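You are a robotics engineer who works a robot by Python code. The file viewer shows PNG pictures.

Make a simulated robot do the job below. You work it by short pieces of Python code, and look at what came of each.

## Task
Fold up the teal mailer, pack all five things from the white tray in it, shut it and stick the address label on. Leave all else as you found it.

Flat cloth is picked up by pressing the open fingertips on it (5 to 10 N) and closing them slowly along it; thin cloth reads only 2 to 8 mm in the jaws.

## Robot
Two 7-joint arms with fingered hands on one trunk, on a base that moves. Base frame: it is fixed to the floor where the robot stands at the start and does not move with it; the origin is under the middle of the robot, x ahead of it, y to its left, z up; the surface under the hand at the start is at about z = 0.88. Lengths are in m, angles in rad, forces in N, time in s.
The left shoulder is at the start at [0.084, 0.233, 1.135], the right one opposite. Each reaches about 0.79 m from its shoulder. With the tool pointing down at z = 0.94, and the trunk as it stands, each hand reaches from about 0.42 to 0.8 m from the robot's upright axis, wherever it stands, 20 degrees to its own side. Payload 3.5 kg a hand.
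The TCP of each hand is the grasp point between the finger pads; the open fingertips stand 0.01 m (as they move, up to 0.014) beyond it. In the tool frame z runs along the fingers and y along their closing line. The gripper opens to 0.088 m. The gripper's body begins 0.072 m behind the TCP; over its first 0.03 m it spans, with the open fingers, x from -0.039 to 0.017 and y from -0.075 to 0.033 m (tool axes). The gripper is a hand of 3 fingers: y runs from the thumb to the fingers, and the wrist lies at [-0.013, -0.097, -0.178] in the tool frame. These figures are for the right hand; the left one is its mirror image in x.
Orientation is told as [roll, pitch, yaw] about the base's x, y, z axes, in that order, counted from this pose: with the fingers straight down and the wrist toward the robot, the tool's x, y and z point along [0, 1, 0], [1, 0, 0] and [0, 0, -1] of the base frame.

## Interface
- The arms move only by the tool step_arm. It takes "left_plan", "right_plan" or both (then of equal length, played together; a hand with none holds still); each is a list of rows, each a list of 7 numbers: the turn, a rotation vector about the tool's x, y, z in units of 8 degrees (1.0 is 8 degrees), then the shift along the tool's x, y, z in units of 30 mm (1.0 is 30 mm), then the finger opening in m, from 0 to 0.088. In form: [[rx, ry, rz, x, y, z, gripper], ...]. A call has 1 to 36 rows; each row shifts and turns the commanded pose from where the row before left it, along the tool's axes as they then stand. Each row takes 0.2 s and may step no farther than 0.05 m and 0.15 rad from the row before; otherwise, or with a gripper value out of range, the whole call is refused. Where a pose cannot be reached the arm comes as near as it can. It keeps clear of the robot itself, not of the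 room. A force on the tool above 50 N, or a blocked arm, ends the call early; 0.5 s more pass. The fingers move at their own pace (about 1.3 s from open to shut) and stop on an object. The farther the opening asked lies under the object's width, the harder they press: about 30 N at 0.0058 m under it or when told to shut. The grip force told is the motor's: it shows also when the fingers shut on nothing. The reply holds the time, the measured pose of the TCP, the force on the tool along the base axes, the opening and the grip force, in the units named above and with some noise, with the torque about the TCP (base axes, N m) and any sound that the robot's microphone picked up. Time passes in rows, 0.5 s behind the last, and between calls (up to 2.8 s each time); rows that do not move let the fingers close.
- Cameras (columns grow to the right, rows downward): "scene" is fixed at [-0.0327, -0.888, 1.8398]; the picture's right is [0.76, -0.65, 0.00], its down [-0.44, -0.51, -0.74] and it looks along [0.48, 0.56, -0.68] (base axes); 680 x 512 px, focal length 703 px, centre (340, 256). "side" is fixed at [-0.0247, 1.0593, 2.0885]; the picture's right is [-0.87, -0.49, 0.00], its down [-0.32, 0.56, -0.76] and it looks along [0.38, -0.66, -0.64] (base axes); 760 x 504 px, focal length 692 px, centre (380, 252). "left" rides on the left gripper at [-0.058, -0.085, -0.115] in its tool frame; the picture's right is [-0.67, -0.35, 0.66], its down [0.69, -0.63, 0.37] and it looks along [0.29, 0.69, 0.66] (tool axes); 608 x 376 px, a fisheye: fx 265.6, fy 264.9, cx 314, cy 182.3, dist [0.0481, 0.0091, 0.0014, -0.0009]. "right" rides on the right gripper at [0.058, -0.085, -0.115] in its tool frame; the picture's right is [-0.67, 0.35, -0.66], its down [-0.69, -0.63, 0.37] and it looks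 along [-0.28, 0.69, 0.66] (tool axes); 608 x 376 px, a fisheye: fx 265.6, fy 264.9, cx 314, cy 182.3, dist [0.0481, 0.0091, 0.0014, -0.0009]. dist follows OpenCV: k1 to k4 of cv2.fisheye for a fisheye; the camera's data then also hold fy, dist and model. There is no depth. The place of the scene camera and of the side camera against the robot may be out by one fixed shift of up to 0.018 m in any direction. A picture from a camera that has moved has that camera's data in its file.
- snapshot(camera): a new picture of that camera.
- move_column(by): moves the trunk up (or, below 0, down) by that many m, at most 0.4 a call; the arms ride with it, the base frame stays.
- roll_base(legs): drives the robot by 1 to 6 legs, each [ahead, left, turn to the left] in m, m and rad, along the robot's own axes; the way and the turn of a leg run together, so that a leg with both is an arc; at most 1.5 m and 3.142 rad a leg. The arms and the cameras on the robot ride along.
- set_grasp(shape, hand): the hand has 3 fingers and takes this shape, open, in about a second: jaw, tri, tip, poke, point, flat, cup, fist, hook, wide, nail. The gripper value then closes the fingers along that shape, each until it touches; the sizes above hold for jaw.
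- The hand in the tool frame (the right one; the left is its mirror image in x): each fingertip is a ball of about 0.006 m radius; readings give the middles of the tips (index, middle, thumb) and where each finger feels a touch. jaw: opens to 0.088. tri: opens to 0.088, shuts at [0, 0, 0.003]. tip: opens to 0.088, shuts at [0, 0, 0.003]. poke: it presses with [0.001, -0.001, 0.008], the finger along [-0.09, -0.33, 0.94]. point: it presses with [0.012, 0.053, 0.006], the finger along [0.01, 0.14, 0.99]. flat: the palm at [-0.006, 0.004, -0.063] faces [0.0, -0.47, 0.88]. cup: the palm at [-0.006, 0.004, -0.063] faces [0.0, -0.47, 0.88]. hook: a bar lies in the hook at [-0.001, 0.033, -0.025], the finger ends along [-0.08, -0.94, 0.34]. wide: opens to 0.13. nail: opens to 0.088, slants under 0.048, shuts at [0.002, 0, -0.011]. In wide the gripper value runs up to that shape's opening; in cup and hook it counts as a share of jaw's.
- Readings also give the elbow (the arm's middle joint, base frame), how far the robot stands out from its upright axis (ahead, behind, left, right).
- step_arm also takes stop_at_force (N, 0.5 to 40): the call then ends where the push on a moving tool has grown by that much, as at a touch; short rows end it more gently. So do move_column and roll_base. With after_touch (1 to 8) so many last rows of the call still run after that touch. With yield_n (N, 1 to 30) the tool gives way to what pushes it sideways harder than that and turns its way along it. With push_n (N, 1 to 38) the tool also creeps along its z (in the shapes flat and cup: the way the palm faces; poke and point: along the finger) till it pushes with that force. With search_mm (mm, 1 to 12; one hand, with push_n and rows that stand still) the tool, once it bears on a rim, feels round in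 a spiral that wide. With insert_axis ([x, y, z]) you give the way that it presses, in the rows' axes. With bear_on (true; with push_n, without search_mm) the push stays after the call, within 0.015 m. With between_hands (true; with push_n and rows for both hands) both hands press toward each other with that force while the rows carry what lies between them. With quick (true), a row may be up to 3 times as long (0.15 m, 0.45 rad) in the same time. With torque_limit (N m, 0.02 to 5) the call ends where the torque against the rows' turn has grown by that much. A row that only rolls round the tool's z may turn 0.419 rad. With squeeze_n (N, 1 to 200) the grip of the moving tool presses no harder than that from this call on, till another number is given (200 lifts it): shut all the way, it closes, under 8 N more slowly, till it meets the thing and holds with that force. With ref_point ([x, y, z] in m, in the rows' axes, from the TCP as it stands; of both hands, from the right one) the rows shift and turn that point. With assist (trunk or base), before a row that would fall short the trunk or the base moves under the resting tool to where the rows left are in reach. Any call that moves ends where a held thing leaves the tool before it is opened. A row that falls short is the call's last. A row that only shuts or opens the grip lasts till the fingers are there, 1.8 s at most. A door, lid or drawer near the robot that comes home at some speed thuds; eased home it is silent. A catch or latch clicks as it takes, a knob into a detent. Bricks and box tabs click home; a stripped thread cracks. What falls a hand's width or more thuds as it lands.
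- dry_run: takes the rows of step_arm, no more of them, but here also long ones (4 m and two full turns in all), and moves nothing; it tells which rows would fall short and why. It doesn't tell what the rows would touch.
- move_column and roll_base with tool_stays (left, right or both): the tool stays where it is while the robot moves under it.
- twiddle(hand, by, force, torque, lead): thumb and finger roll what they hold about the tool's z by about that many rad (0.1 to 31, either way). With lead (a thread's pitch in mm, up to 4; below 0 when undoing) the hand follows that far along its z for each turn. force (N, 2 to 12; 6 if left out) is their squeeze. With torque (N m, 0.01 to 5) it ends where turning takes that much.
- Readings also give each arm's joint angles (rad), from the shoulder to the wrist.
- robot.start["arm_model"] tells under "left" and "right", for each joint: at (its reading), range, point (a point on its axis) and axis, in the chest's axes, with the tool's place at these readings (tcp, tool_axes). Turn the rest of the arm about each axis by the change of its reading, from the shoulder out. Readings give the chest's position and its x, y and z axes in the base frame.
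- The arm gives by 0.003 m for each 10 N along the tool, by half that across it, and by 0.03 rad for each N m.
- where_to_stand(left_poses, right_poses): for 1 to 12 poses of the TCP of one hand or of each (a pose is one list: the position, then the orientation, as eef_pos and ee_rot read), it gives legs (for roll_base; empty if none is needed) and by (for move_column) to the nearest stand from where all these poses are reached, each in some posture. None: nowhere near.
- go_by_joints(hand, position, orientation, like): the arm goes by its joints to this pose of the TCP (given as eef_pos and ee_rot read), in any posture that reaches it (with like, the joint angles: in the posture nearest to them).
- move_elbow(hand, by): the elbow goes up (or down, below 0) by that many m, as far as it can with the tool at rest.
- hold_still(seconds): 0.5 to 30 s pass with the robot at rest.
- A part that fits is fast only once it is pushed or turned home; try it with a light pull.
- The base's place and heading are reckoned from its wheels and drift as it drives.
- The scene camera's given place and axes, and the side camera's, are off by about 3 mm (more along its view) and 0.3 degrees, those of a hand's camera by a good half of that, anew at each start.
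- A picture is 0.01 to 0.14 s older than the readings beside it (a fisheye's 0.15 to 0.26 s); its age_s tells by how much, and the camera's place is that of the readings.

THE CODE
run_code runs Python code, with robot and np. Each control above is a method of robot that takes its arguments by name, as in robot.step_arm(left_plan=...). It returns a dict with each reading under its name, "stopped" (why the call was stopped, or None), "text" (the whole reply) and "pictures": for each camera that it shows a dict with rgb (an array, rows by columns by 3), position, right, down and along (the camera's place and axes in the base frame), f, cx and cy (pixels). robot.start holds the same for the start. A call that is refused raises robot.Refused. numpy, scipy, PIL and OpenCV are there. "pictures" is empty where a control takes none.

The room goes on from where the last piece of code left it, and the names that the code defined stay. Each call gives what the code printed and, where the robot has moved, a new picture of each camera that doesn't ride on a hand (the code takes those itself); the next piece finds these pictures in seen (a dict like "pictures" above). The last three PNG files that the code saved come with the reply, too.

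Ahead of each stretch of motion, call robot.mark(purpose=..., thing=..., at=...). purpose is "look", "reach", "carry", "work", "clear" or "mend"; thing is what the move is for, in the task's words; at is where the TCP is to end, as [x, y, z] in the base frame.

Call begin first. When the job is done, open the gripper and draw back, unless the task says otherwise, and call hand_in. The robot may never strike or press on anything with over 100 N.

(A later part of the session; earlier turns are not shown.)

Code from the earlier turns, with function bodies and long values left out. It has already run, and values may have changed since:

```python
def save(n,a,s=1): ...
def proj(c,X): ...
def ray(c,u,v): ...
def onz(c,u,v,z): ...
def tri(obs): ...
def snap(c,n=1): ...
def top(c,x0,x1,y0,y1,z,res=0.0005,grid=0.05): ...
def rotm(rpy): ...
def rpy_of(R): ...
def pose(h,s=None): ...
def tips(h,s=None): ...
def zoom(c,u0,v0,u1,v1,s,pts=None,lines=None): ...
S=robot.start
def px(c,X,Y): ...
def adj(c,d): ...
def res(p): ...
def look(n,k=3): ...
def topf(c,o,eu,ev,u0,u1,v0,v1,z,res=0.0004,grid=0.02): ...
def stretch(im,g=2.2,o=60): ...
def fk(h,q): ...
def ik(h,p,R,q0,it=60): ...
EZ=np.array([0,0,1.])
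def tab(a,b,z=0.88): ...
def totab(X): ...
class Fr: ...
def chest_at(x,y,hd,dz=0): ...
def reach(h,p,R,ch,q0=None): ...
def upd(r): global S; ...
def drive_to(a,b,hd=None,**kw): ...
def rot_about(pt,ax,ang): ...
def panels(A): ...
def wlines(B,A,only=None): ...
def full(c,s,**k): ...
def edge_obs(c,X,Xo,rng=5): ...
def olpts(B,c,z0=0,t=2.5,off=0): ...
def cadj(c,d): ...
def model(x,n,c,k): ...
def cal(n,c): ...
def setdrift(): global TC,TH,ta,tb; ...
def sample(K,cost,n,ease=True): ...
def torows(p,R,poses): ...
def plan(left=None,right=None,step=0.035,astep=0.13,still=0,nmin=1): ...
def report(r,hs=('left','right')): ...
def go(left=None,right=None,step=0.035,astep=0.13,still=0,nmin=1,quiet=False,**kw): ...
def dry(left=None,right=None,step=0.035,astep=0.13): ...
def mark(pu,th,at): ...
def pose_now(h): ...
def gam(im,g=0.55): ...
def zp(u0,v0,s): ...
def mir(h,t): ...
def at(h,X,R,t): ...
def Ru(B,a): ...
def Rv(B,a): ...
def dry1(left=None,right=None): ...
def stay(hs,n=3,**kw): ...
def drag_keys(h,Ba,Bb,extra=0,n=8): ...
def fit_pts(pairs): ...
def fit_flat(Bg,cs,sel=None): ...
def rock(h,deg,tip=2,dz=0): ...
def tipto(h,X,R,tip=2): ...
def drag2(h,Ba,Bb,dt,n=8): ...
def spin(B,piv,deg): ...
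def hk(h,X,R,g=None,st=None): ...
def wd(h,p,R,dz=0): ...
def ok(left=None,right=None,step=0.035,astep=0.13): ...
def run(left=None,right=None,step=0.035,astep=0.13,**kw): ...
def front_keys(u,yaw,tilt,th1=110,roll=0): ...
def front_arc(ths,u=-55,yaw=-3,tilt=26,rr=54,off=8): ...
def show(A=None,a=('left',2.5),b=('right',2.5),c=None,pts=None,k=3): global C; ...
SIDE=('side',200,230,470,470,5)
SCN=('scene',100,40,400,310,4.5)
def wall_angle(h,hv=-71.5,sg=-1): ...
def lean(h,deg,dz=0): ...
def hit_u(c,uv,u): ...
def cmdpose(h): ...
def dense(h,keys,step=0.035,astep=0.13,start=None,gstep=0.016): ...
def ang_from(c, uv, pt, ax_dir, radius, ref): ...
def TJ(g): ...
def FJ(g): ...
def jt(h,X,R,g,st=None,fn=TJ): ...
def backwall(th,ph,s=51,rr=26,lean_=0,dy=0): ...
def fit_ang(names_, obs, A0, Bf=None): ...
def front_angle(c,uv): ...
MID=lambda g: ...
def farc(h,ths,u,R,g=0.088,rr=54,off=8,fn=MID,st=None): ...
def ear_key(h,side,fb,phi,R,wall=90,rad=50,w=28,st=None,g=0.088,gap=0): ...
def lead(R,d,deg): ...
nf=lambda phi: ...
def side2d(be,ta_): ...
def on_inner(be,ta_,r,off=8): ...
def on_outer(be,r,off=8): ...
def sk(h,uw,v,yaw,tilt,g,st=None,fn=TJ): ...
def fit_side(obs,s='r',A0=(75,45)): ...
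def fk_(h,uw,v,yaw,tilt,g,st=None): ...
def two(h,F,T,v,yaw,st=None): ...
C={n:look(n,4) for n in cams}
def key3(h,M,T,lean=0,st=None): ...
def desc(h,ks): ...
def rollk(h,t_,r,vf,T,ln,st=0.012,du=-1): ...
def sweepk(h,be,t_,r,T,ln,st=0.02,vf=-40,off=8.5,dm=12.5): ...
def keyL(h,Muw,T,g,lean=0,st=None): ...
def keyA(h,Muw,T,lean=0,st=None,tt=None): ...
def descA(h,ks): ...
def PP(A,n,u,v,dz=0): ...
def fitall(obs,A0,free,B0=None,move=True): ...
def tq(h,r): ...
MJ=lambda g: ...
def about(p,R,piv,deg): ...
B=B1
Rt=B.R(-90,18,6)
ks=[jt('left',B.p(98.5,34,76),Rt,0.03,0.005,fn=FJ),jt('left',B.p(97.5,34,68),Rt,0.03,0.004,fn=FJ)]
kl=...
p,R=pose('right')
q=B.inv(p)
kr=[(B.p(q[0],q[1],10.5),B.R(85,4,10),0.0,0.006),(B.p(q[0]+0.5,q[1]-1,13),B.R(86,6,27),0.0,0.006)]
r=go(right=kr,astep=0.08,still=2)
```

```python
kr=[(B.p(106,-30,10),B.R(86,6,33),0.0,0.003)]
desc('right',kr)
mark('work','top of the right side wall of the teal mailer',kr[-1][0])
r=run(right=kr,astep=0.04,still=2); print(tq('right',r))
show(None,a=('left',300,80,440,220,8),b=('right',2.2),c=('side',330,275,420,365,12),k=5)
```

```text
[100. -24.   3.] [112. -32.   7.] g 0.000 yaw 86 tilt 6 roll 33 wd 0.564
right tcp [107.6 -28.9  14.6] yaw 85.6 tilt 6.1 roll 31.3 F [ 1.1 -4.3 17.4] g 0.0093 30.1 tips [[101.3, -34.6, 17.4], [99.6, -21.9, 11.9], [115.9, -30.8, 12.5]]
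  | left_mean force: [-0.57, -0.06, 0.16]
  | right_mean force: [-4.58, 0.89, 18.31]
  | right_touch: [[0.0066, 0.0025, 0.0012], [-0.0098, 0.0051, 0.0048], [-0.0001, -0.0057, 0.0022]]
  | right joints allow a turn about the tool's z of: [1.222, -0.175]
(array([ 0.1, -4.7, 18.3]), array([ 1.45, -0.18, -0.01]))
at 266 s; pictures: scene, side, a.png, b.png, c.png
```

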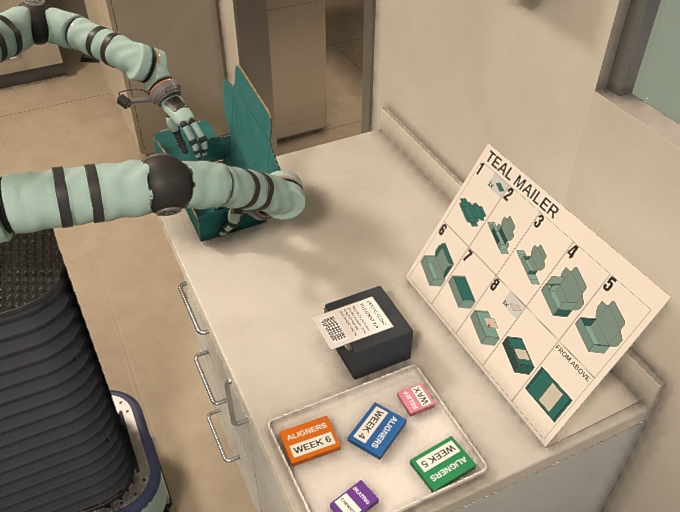

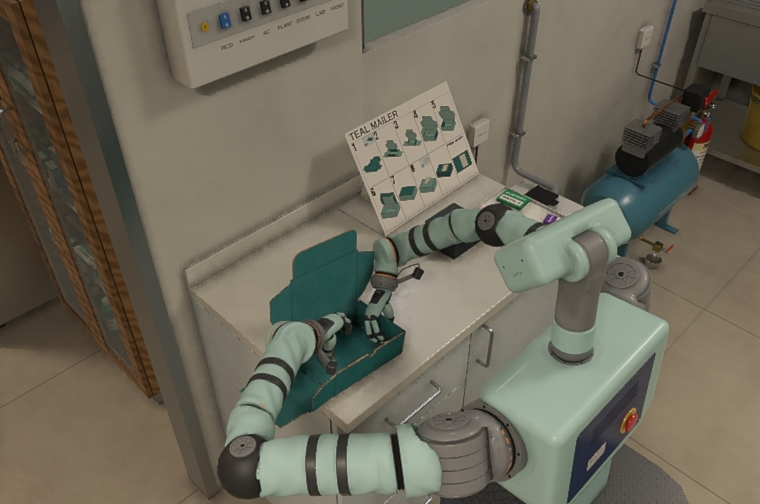

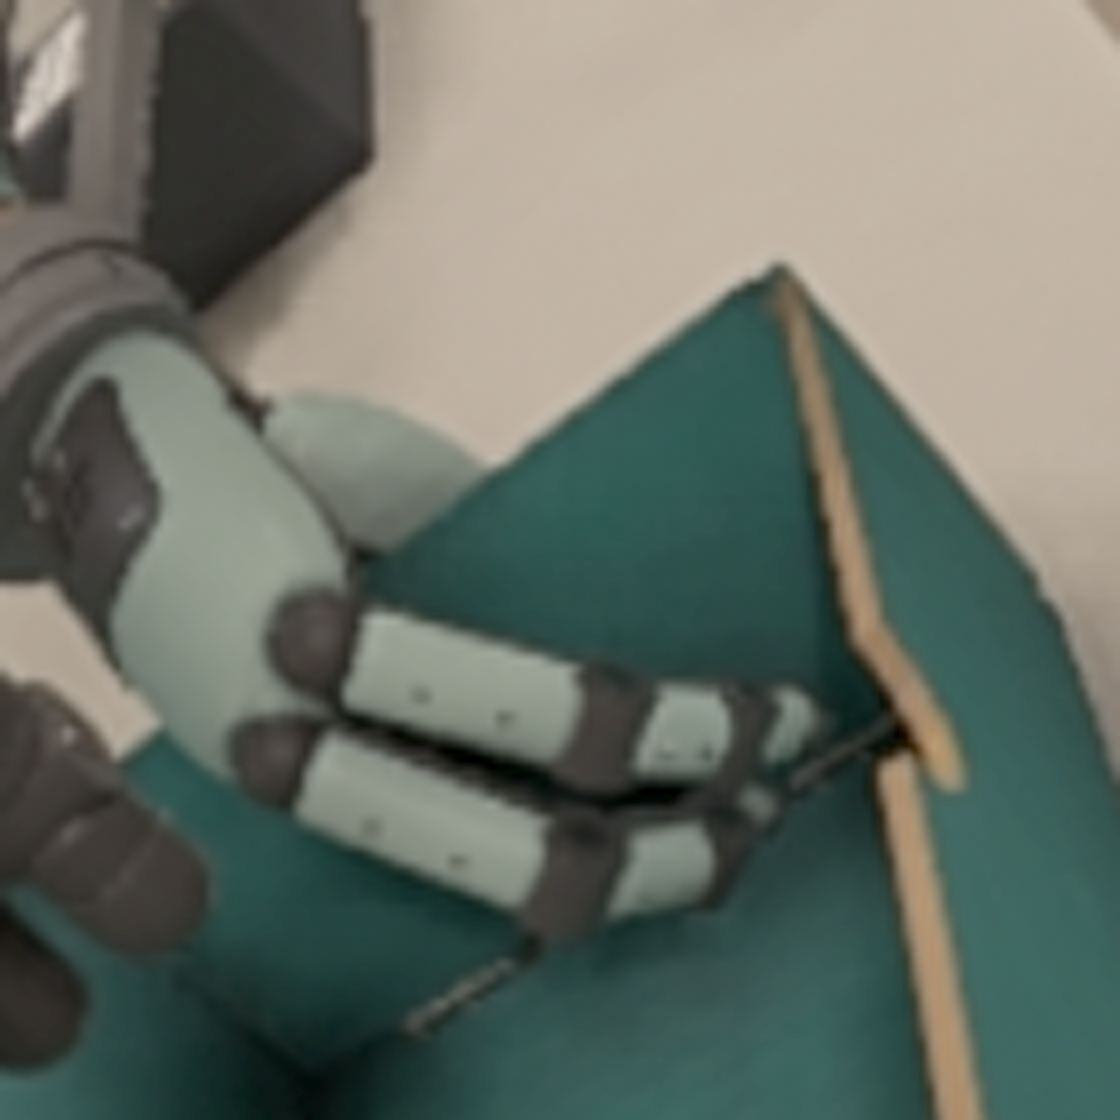

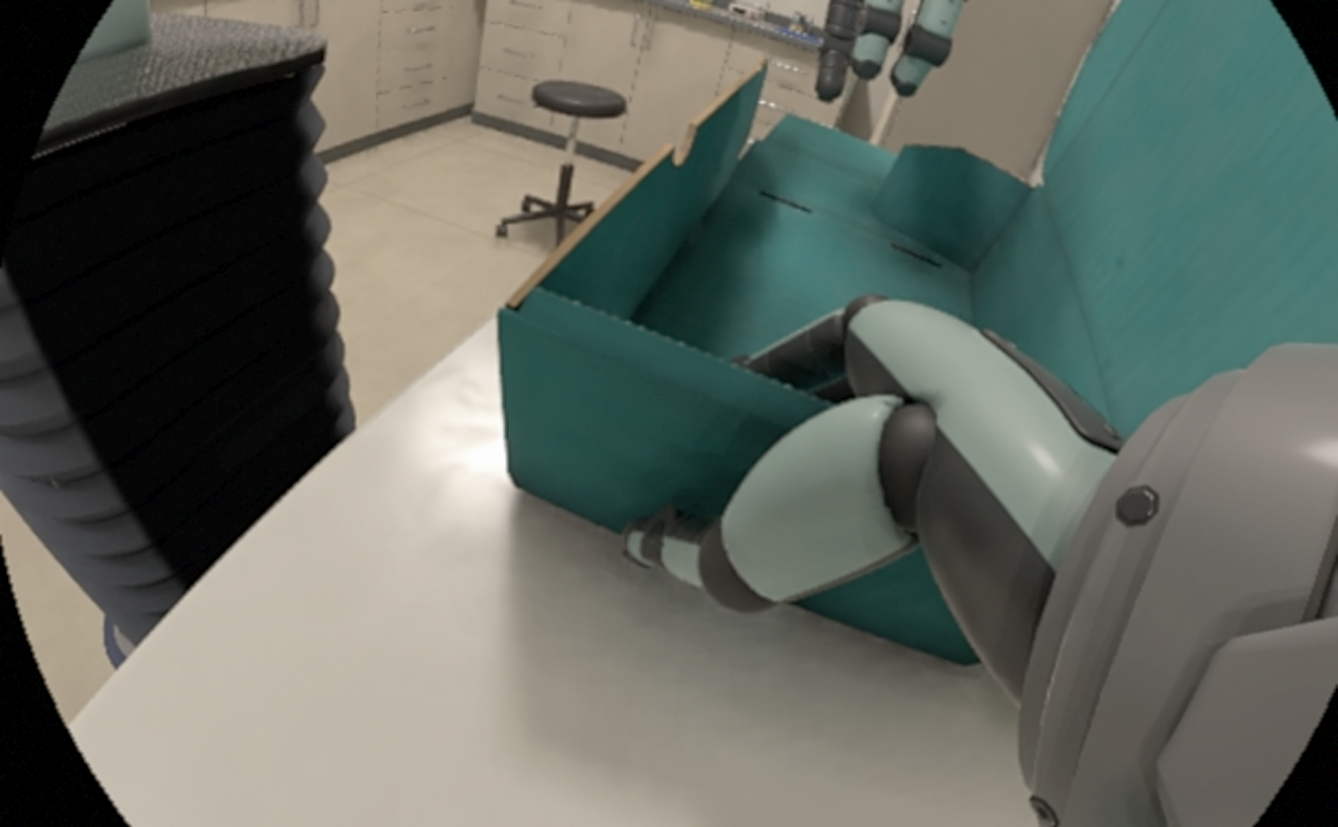

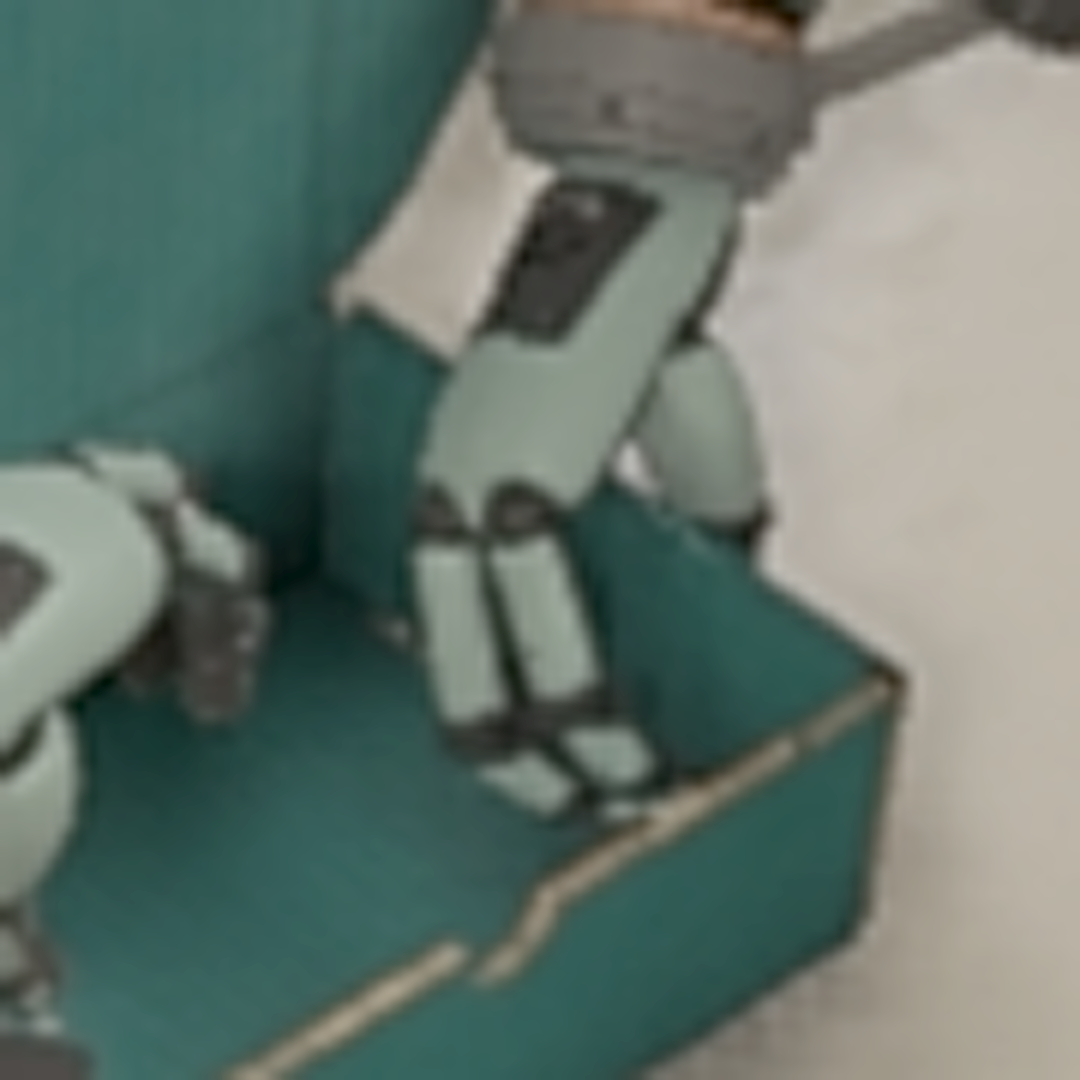

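```python
C['left']=look('left',12)
save('a.png',gam(zoom(C['left'],335,155,425,225,14),0.45)); save('b.png',gam(full(C['left'],2.2),0.6))
C['scene']=look('scene',4); save('c.png',gam(zoom(C['scene'],130,60,320,260,6),0.6))
```

```text
at 266 s; pictures: a.png, b.png, c.png
```

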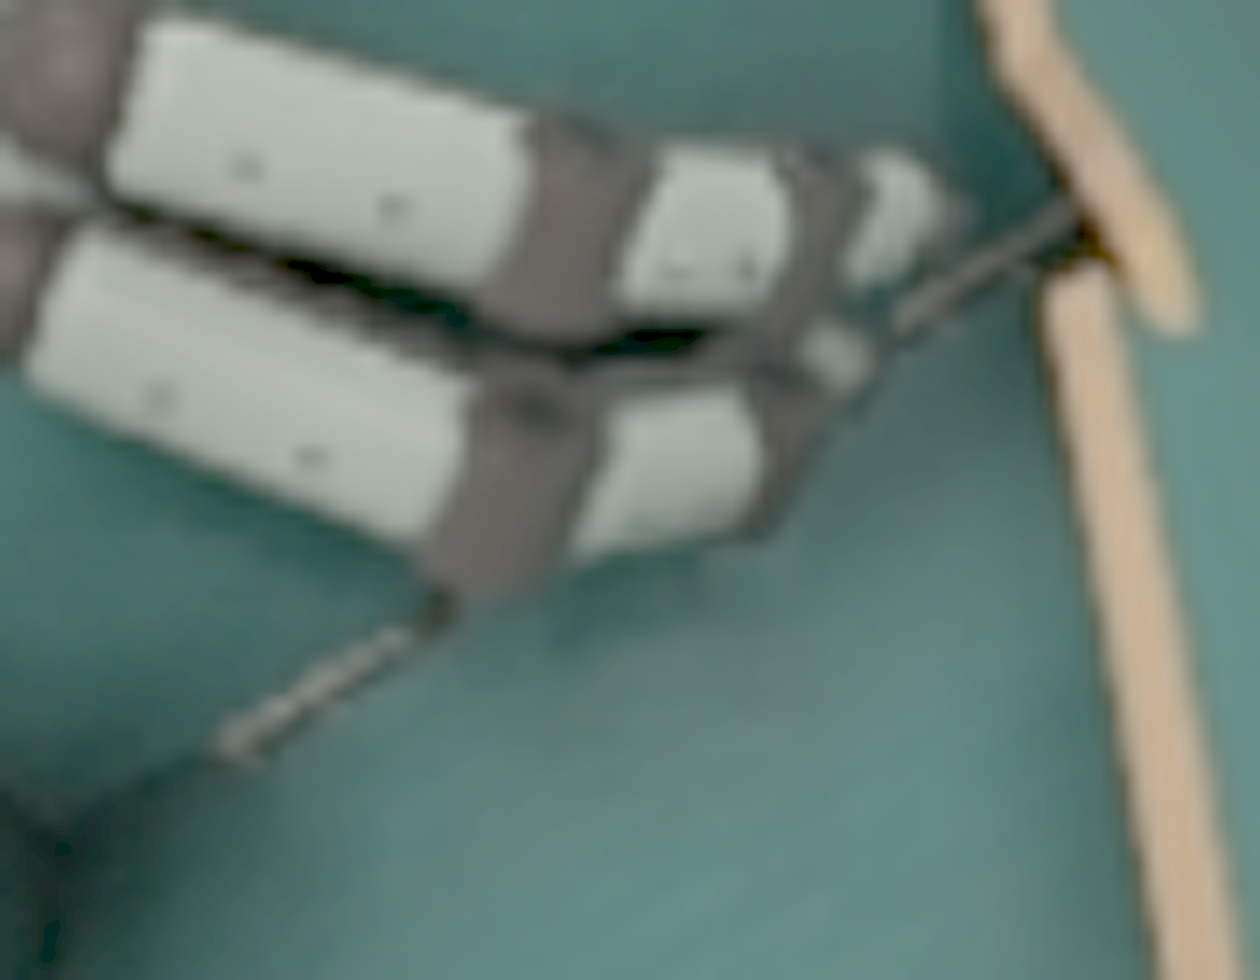

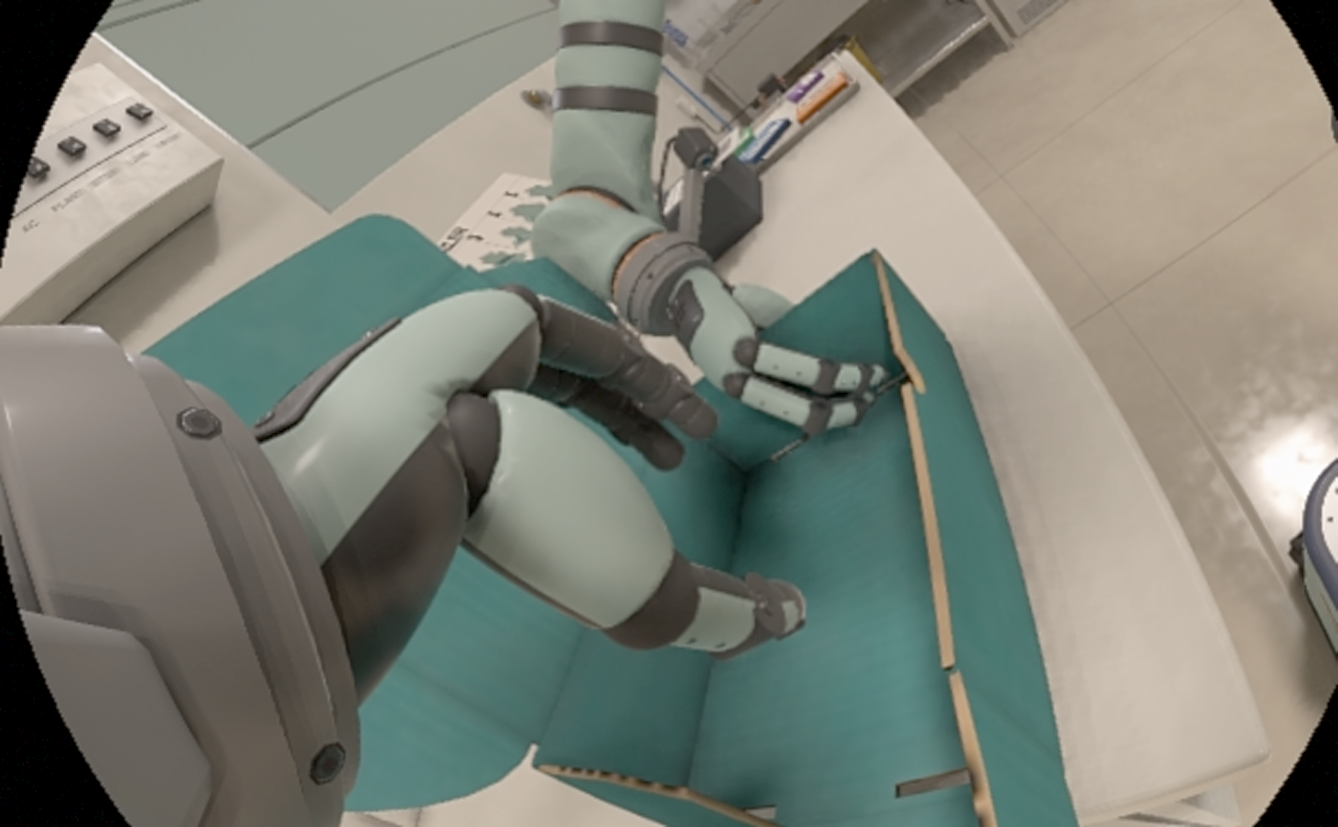

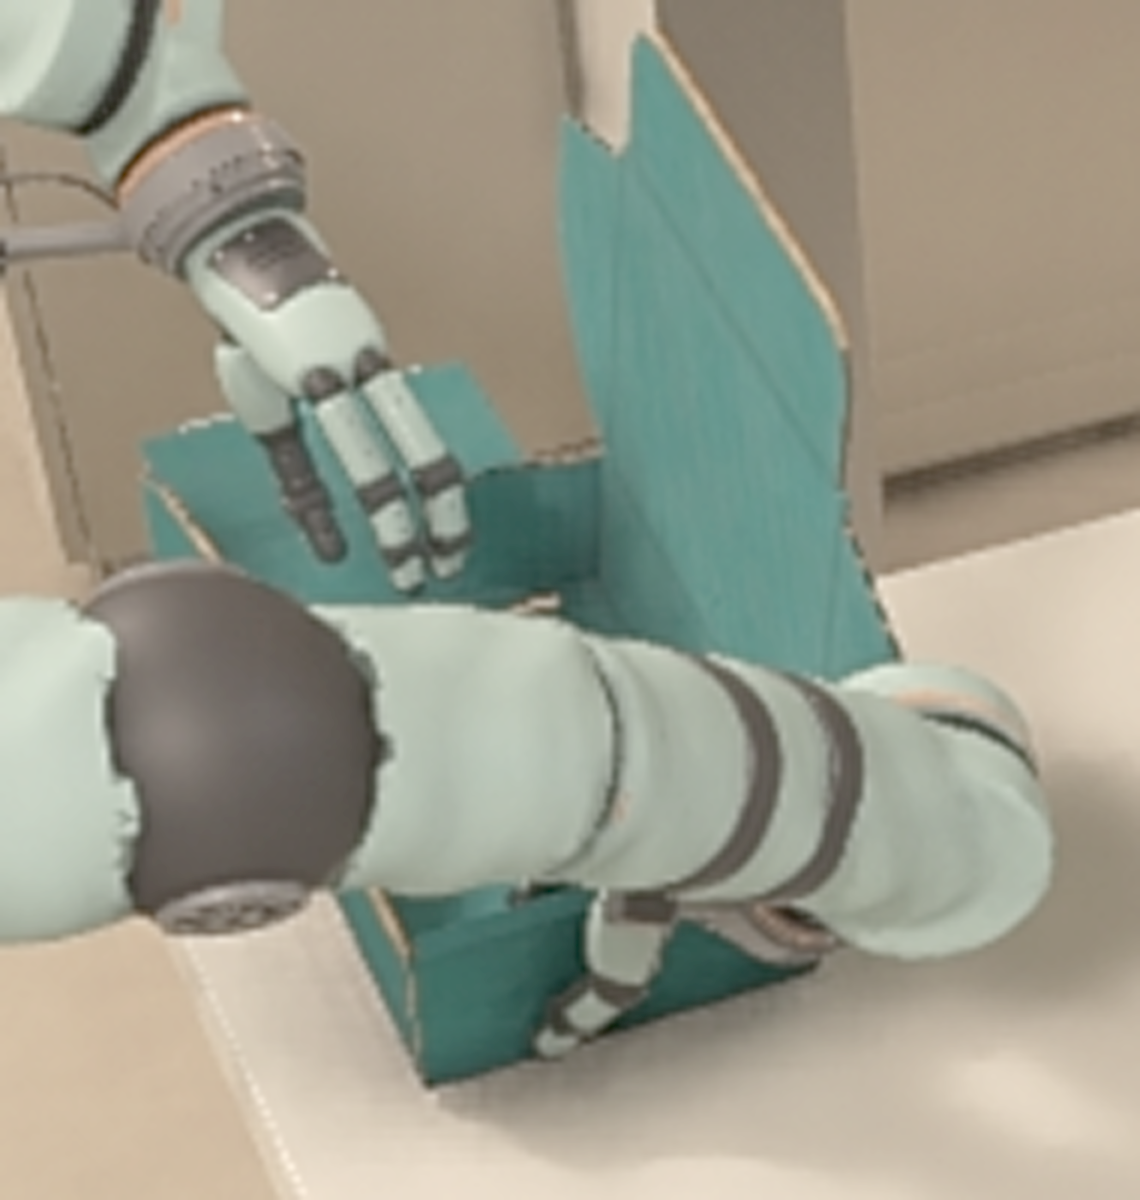

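```python
R0=B.R(-75,0)
ks=[(B.p(-34,-16,60),B.R(-75,5),0.05,0.03),(B.p(-32,-15,36),R0,0.05,0.015),(B.p(-32,-15,9),R0,0.05,0.006)]
mark('work','floor of the teal mailer',ks[-1][0])
r=run(left=ks,still=2); report(r,['right']); print(tq('right',r))
C['left']=look('left',8); save('b.png',gam(full(C['left'],2.2),0.6))
C['right']=look('right',4); save('c.png',gam(full(C['right'],2.2),0.6))
```

```text
left tcp [ -8.7 -35.7  21.8] yaw 7.7 tilt -15.1 roll -18.5 F [-5.9  7.9 13.5] g 0.0478 0.0 tips [[21.8, -33.4, 29.3], [16.9, -19.8, 24.2], [-35.8, -44.2, 10.3]]
  | left_mean force: [8.74, 3.25, 13.12]
  | left_touch: [-, [0.0125, 0.0271, 0.0088], [0.0007, -0.0418, -0.0132]]
  | right_mean force: [-2.07, 5.61, 19.05]
  | right_touch: [[0.0036, 0.001, -0.0001], [-0.0079, 0.0006, -0.0009], [0.0, -0.0088, 0.0022]]
  | left joints allow a turn about the tool's z of: [0.873, -1.571]
right tcp [105.6 -29.6  16.6] yaw 87.5 tilt 4.2 roll 31.5 F [-5.  -4.2 19.6] g 0.0077 30.2 tips [[102.1, -26.3, 14.8], [113.8, -25.6, 13.5], [106.4, -41.9, 20.8]]
  | left_mean force: [8.74, 3.25, 13.12]
  | left_touch: [-, [0.0125, 0.0271, 0.0088], [0.0007, -0.0418, -0.0132]]
  | right_mean force: [-2.07, 5.61, 19.05]
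  | right_touch: [[0.0036, 0.001, -0.0001], [-0.0079, 0.0006, -0.0009], [0.0, -0.0088, 0.0022]]
  | left joints allow a turn about the tool's z of: [0.873, -1.571]
(array([-5. , -3.2, 19. ]), array([ 1.42, -1.3 ,  1.08]))
at 271 s; pictures: scene, side, b.png, c.png
```

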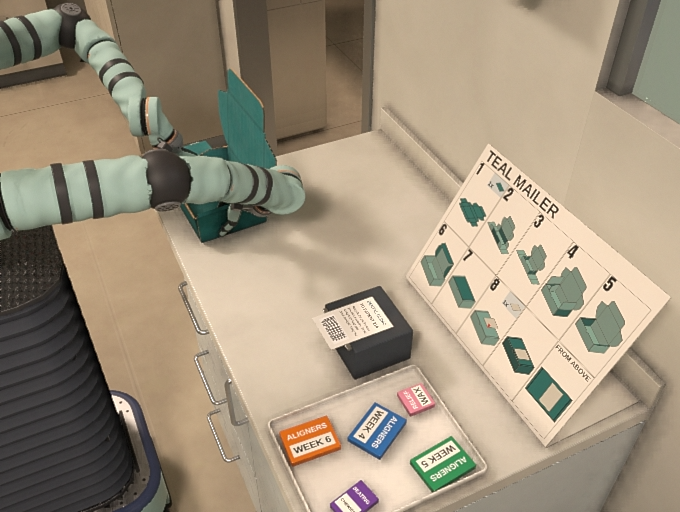

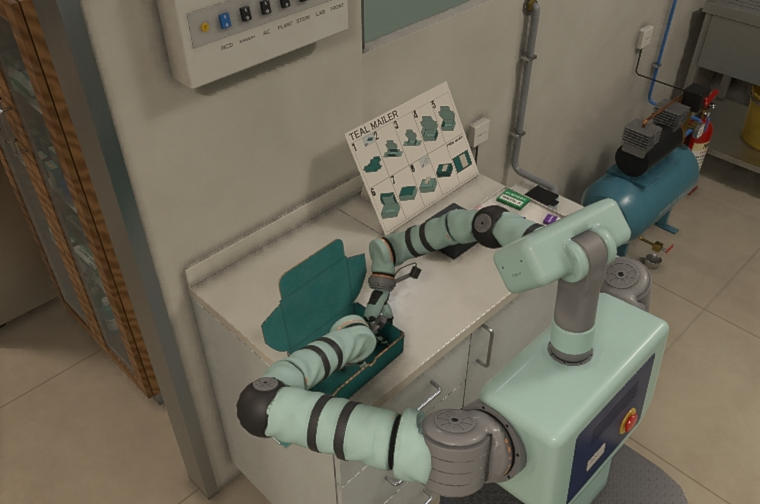

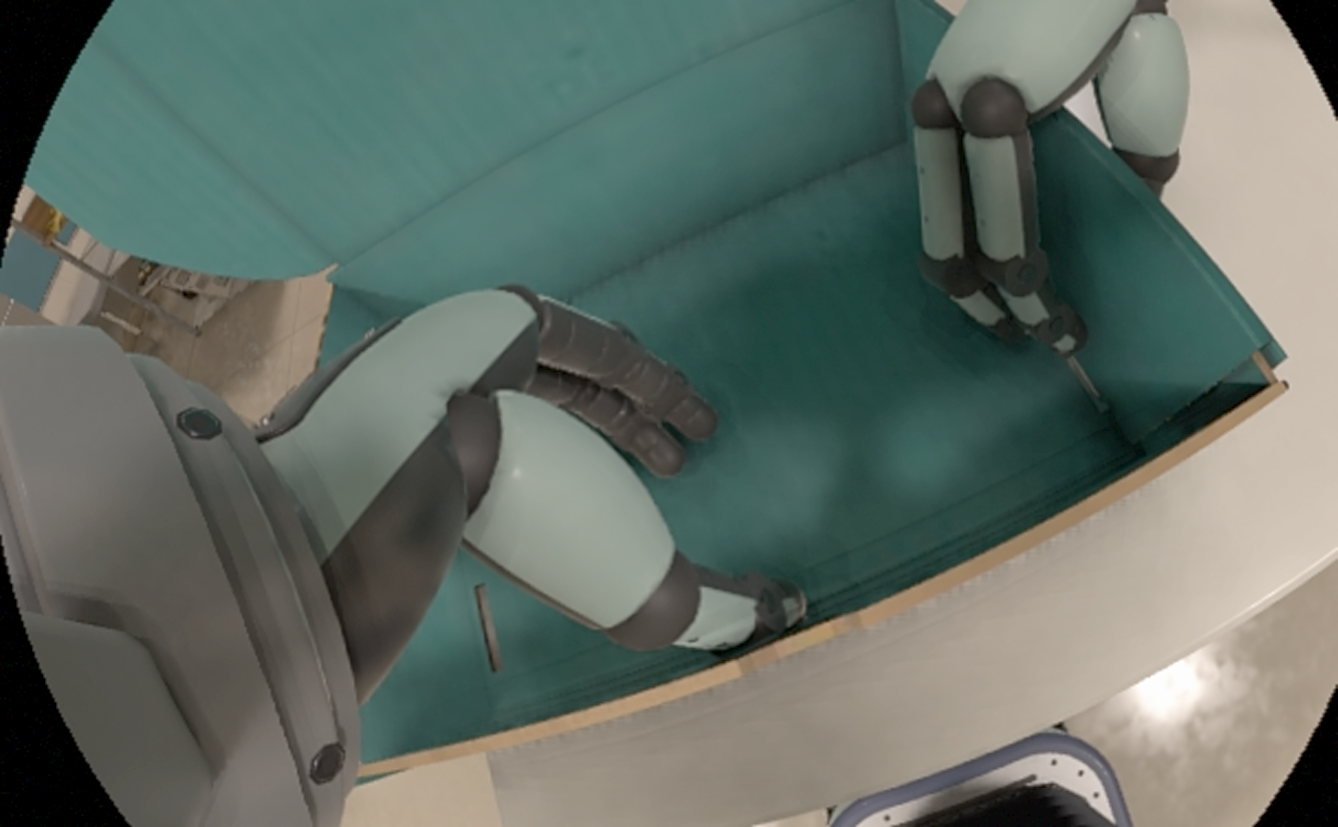

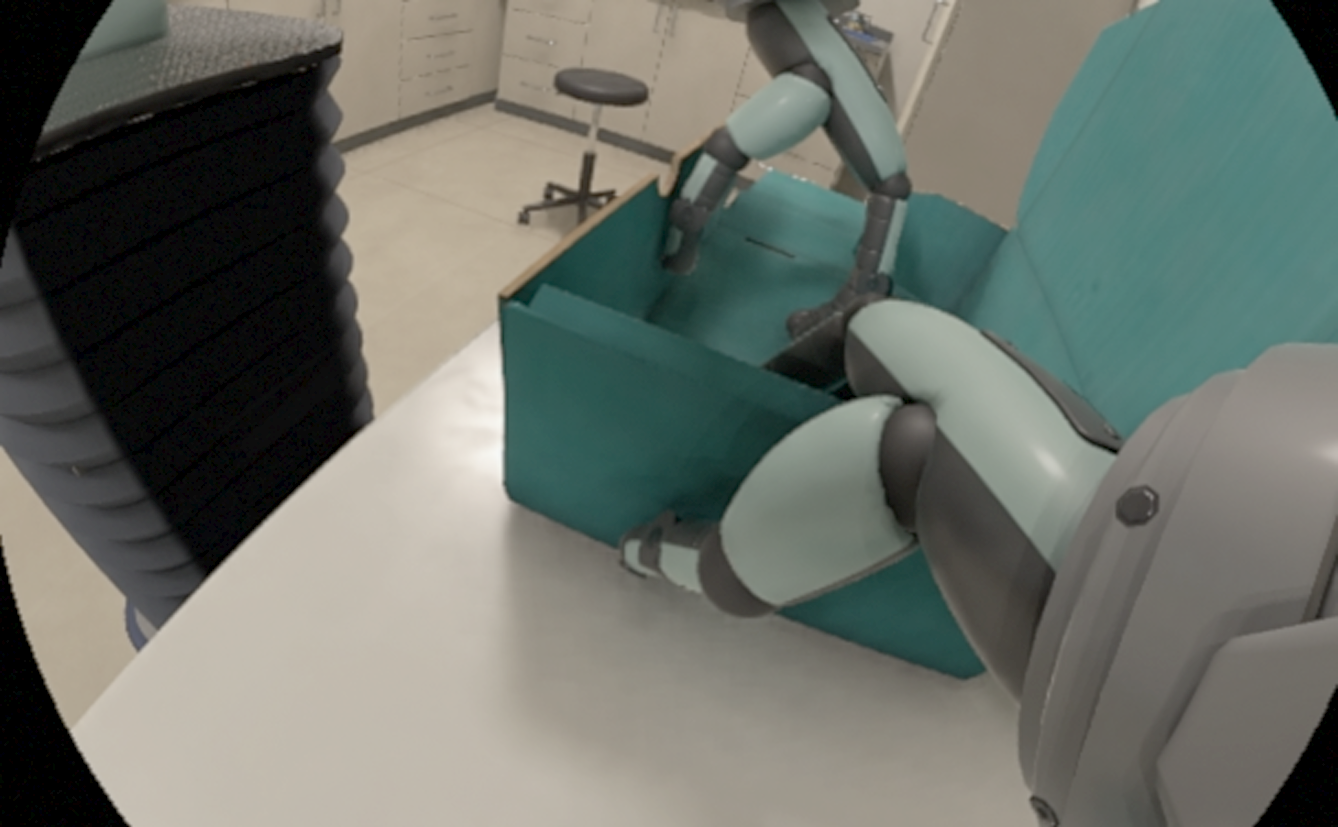

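```python
R0=np.array([[0,1,0],[1,0,0],[0,0,-1.]])
report(S); print(tq('right',S),tq('left',S))
C['left']=look('left',10)
save('a.png',gam(zoom(C['left'],440,120,600,230,8),0.45))
C['side']=look('side',4); save('b.png',gam(zoom(C['side'],*SIDE[1:]),0.7))
```

```text
left tcp [ -8.7 -35.7  21.8] yaw 7.7 tilt -15.1 roll -18.5 F [-5.9  7.9 13.5] g 0.0478 0.0 tips [[-6.9, -5.7, 12.3], [-20.5, -11.4, 8.1], [-3.4, -65.3, 27.2]]
right tcp [105.6 -29.6  16.6] yaw 87.5 tilt 4.2 roll 31.5 F [-5.  -4.2 19.6] g 0.0077 30.2 tips [[101.7, -32.3, 18.5], [100.9, -22.2, 12.7], [118.0, -31.2, 13.1]]
  | left_mean force: [8.74, 3.25, 13.12]
  | left_touch: [-, [0.0125, 0.0271, 0.0088], [0.0007, -0.0418, -0.0132]]
  | right_mean force: [-2.07, 5.61, 19.05]
  | right_touch: [[0.0036, 0.001, -0.0001], [-0.0079, 0.0006, -0.0009], [0.0, -0.0088, 0.0022]]
  | left joints allow a turn about the tool's z of: [0.873, -1.571]
(array([-5. , -3.2, 19. ]), array([ 1.42, -1.3 ,  1.08])) (array([-5.1,  7.8, 13.1]), array([0.26, 0.32, 0.11]))
at 271 s; pictures: a.png, b.png
```

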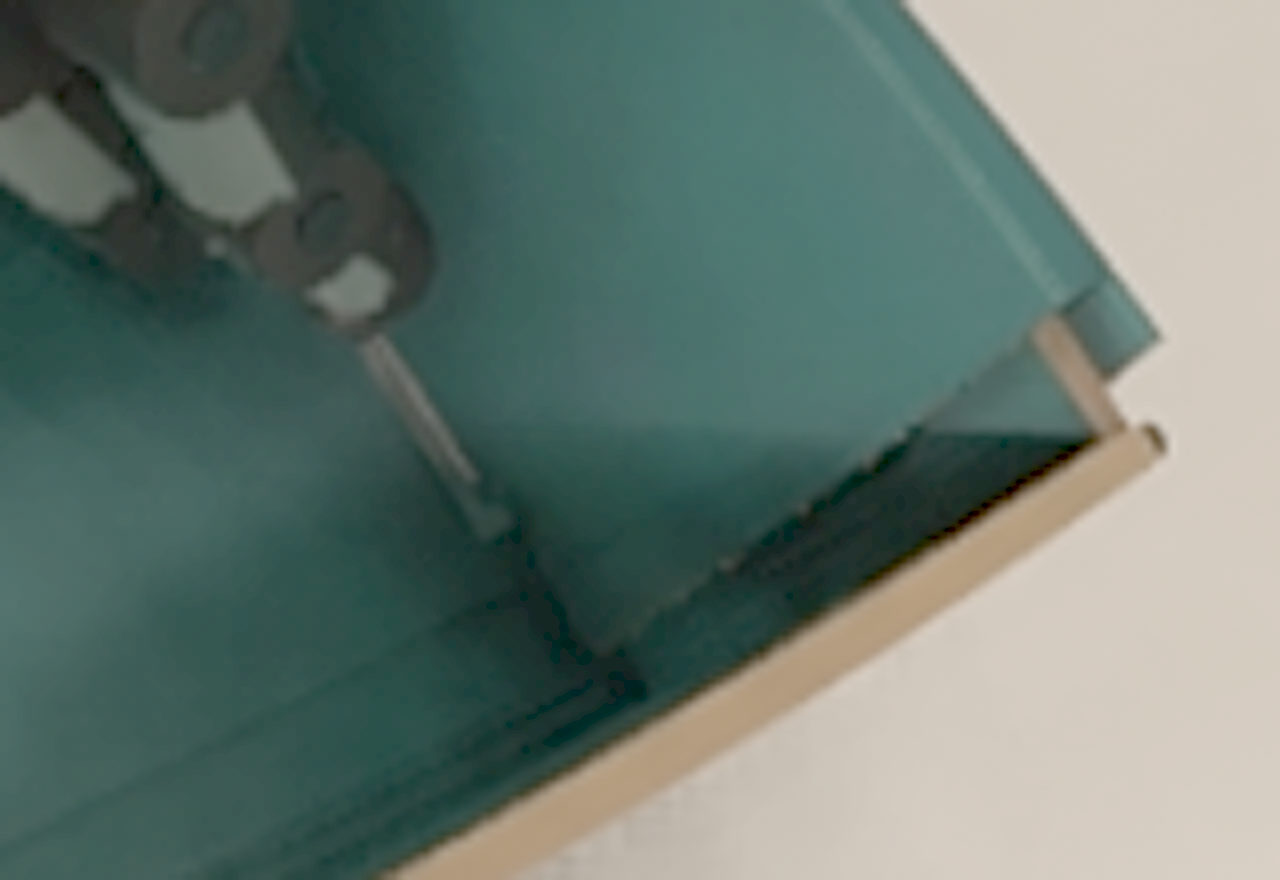

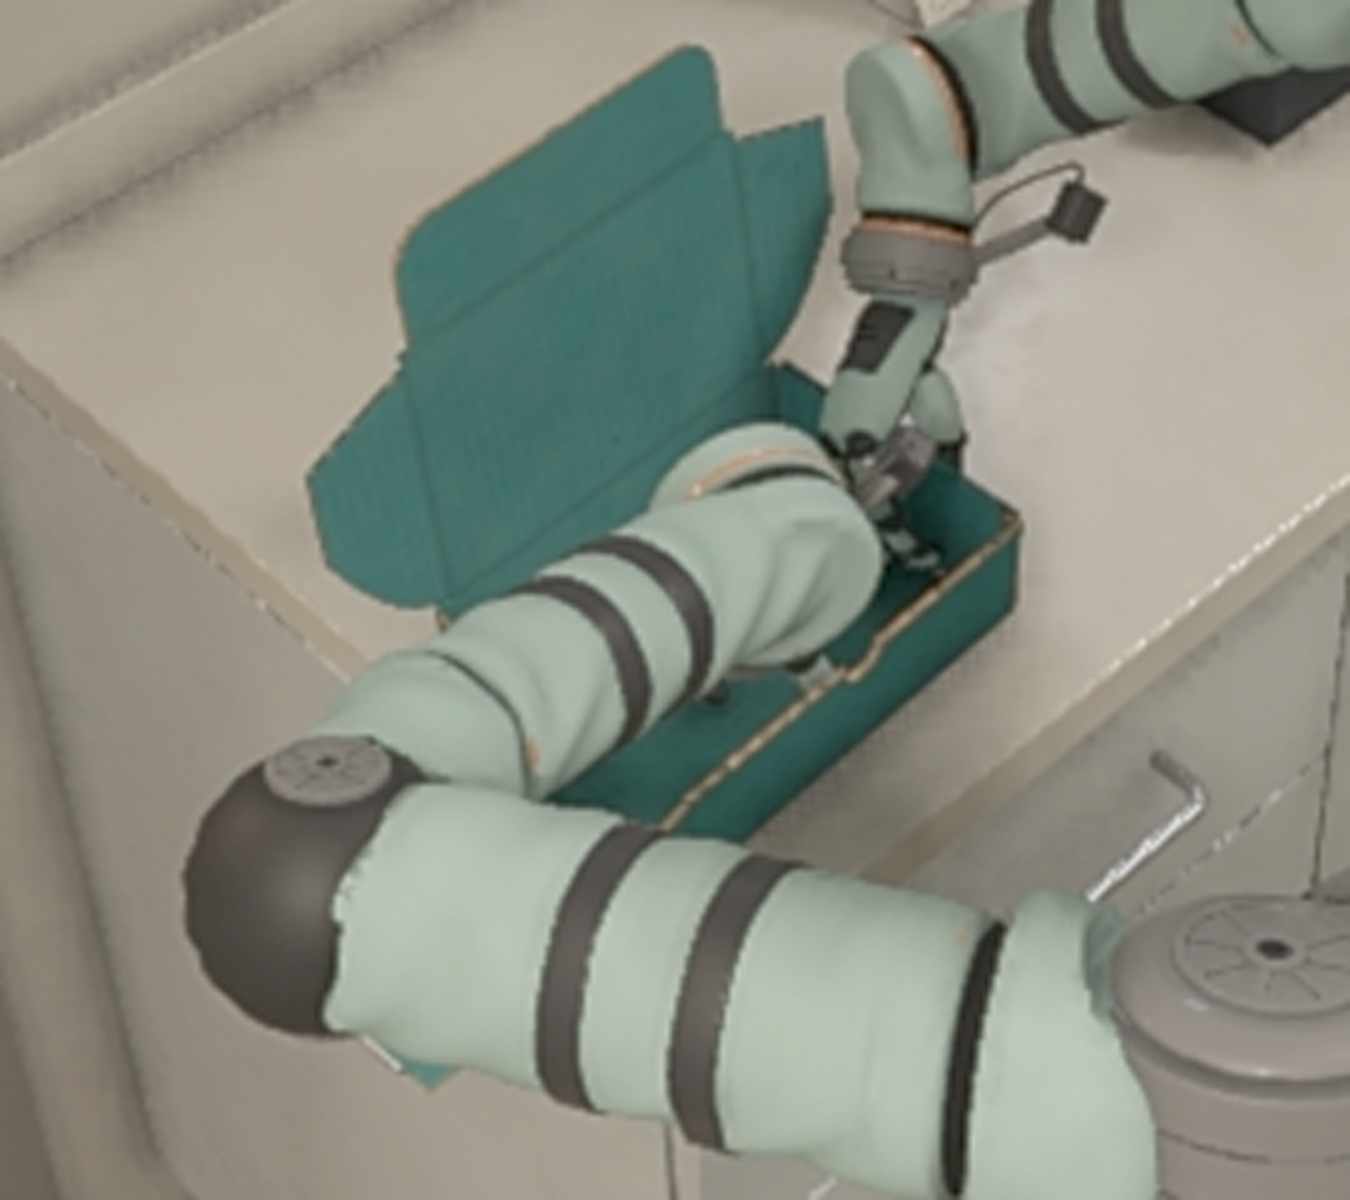

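```python
C['left']=look('left',16); cl=C['left']
print(B.inv(np.array(cl['position'])) if isinstance(cl,dict) else type(cl))
im=zoom(cl,475,150,535,215,18); a=np.asarray(im).astype(float); a=(a-a.min())/(np.percentile(a,99.5)-a.min())
save('a.png',(np.clip(a,0,1)**0.7*255).astype(np.uint8))
save('b.png',gam(zoom(cl,550,140,600,190,20),0.6))
```

```text
[ 19.1782 -78.8621 168.4306]
at 271 s; pictures: a.png, b.png
```

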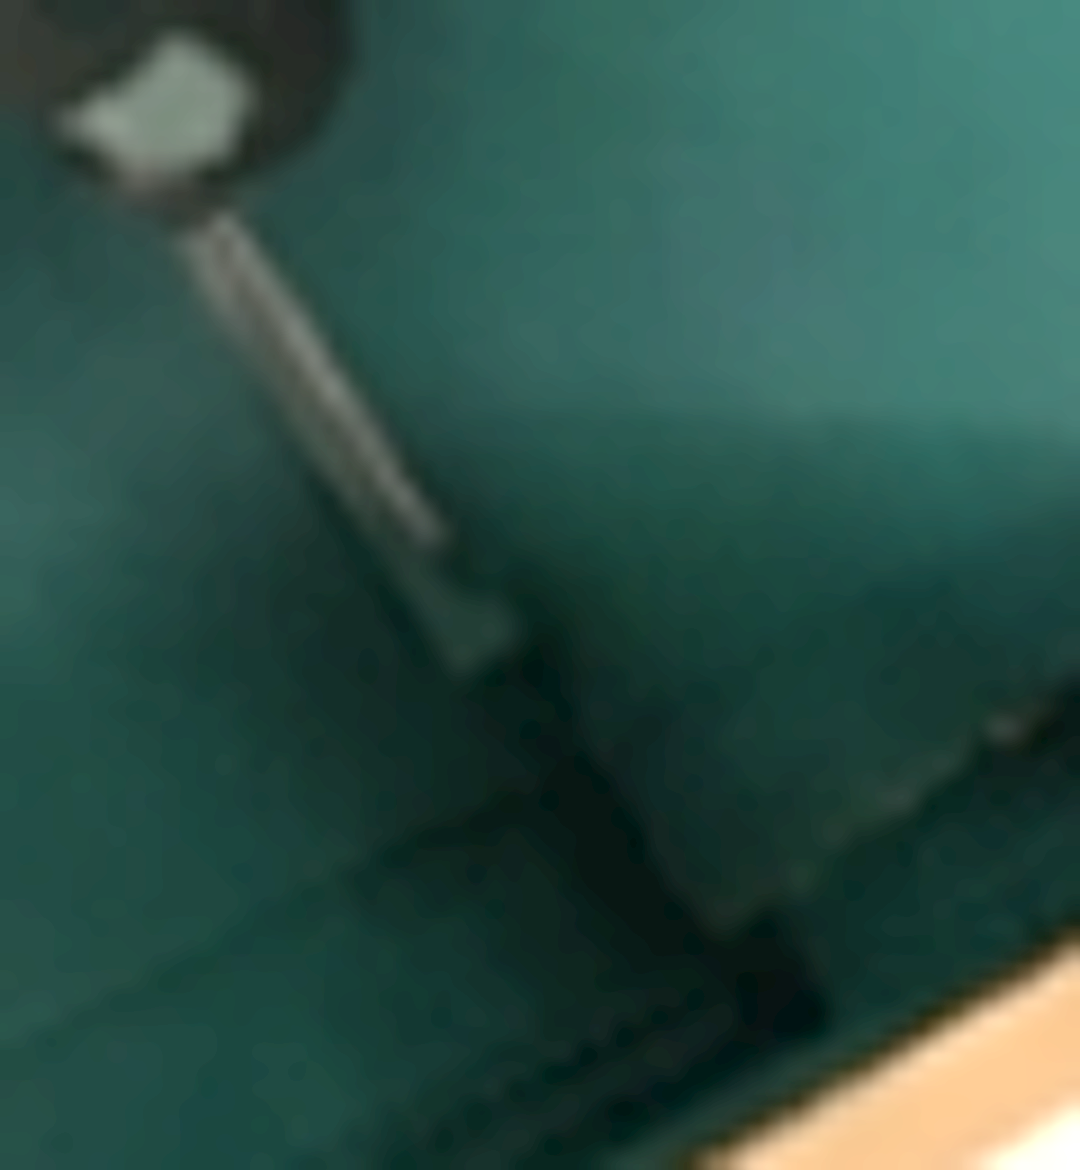

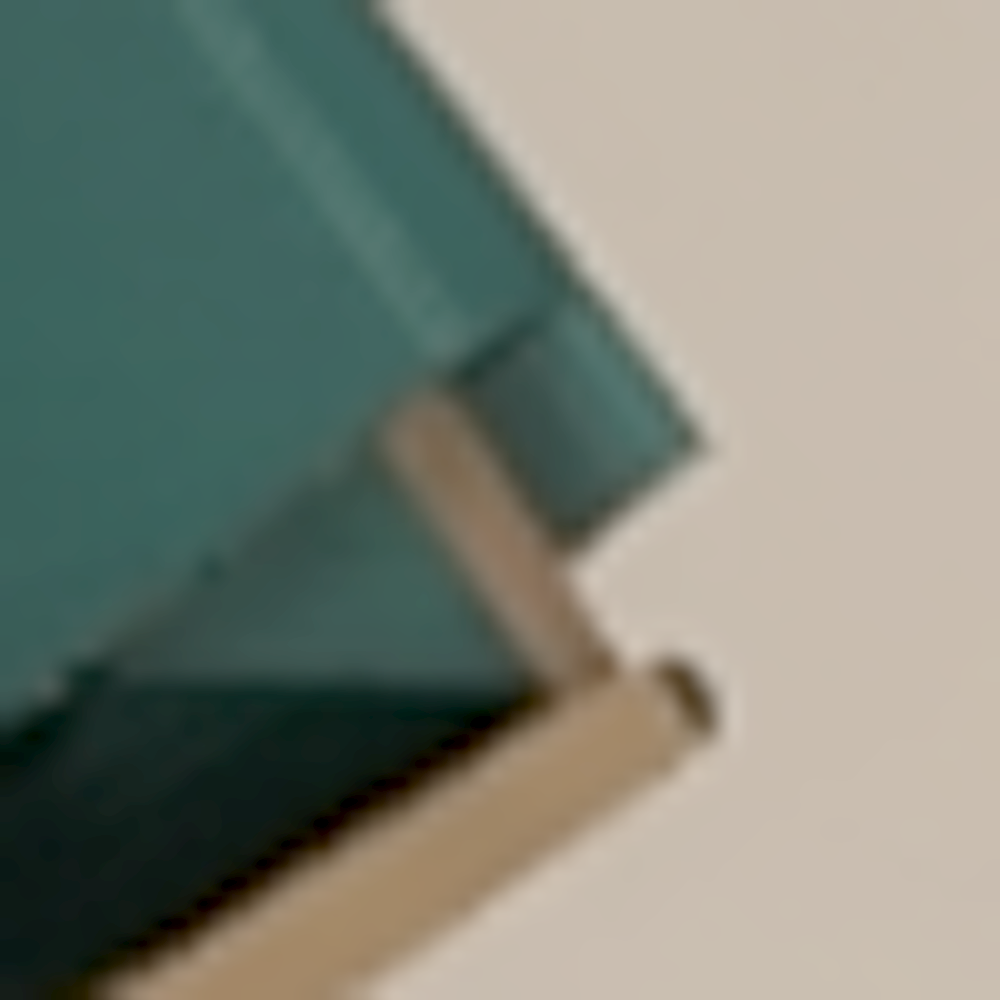

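```python
import inspect
report(S)
show(None,a=('left',2.0),b=('right',2.0),c=('side',1.6))
print(SIDE,SCN)
print(S['text'])
```

```text
left tcp [ -8.7 -35.7  21.8] yaw 7.7 tilt -15.1 roll -18.5 F [-5.9  7.9 13.5] g 0.0478 0.0 tips [[-6.9, -5.7, 12.3], [-20.5, -11.4, 8.1], [-3.4, -65.3, 27.2]]
right tcp [105.6 -29.6  16.6] yaw 87.5 tilt 4.2 roll 31.5 F [-5.  -4.2 19.6] g 0.0077 30.2 tips [[101.7, -32.3, 18.5], [100.9, -22.2, 12.7], [118.0, -31.2, 13.1]]
  | left_mean force: [8.74, 3.25, 13.12]
  | left_touch: [-, [0.0125, 0.0271, 0.0088], [0.0007, -0.0418, -0.0132]]
  | right_mean force: [-2.07, 5.61, 19.05]
  | right_touch: [[0.0036, 0.001, -0.0001], [-0.0079, 0.0006, -0.0009], [0.0, -0.0088, 0.0022]]
  | left joints allow a turn about the tool's z of: [0.873, -1.571]
('side', 200, 230, 470, 470, 5) ('scene', 100, 40, 400, 310, 4.5)
time_s: 271.2
left_eef_pos: [0.5263, 0.2191, 0.9018]
left_ee_rot: [-0.323, 0.264, -0.085]
left_ft_force: [9.0, 4.0, 13.5]
left_mean force: [8.74, 3.25, 13.12]
left_torque: [0.26, -0.32, 0.11]
left_grip_width: 0.0478
left_gripper_force: 0.0
left_shape: jaw
left_fingertips: [[-0.0051, 0.0309, 0.0033], [0.01, 0.0283, 0.0035], [-0.0004, -0.0305, 0.0029]]
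left_touch: [-, [0.0125, 0.0271, 0.0088], [0.0007, -0.0418, -0.0132]]
left_joint angles: [1.429, 0.833, -1.569, 1.895, 1.262, -1.187, 2.253]
left_elbow: [0.4758, 0.5573, 1.187]
right_eef_pos: [0.5073, 0.1062, 0.8966]
right_ee_rot: [0.549, -0.074, 1.307]
right_ft_force: [-3.0, 5.8, 19.6]
right_mean force: [-2.07, 5.61, 19.05]
right_torque: [-1.58, -1.1, 1.08]
right_grip_width: 0.0077
right_gripper_force: 30.2
right_shape: jaw
right_fingertips: [[0.0033, 0.0039, 0.0001], [-0.0084, 0.0047, -0.0002], [-0.0005, -0.0127, 0.0027]]
right_touch: [[0.0036, 0.001, -0.0001], [-0.0079, 0.0006, -0.0009], [0.0, -0.0088, 0.0022]]
right_joint angles: [1.607, 0.436, -2.187, 0.815, -0.356, 1.511, 1.293]
right_elbow: [0.3373, -0.0474, 1.1868]
left joints allow a turn about the tool's z of: [0.873, -1.571]
trunk travel left (down, up): [-0.273, 0.182]
robot x, y, heading: [0.0612, 0.2955, -0.282]
stands out: [0.646, 0.232, 0.44, 0.323]
chest position: [0.0581, 0.2968, 1.1971]
chest axes: [[0.9576, -0.2741, -0.0881], [0.275, 0.9614, -0.0027], [0.0855, -0.0217, 0.9961]]
at 271 s; pictures: a.png, b.png, c.png
```

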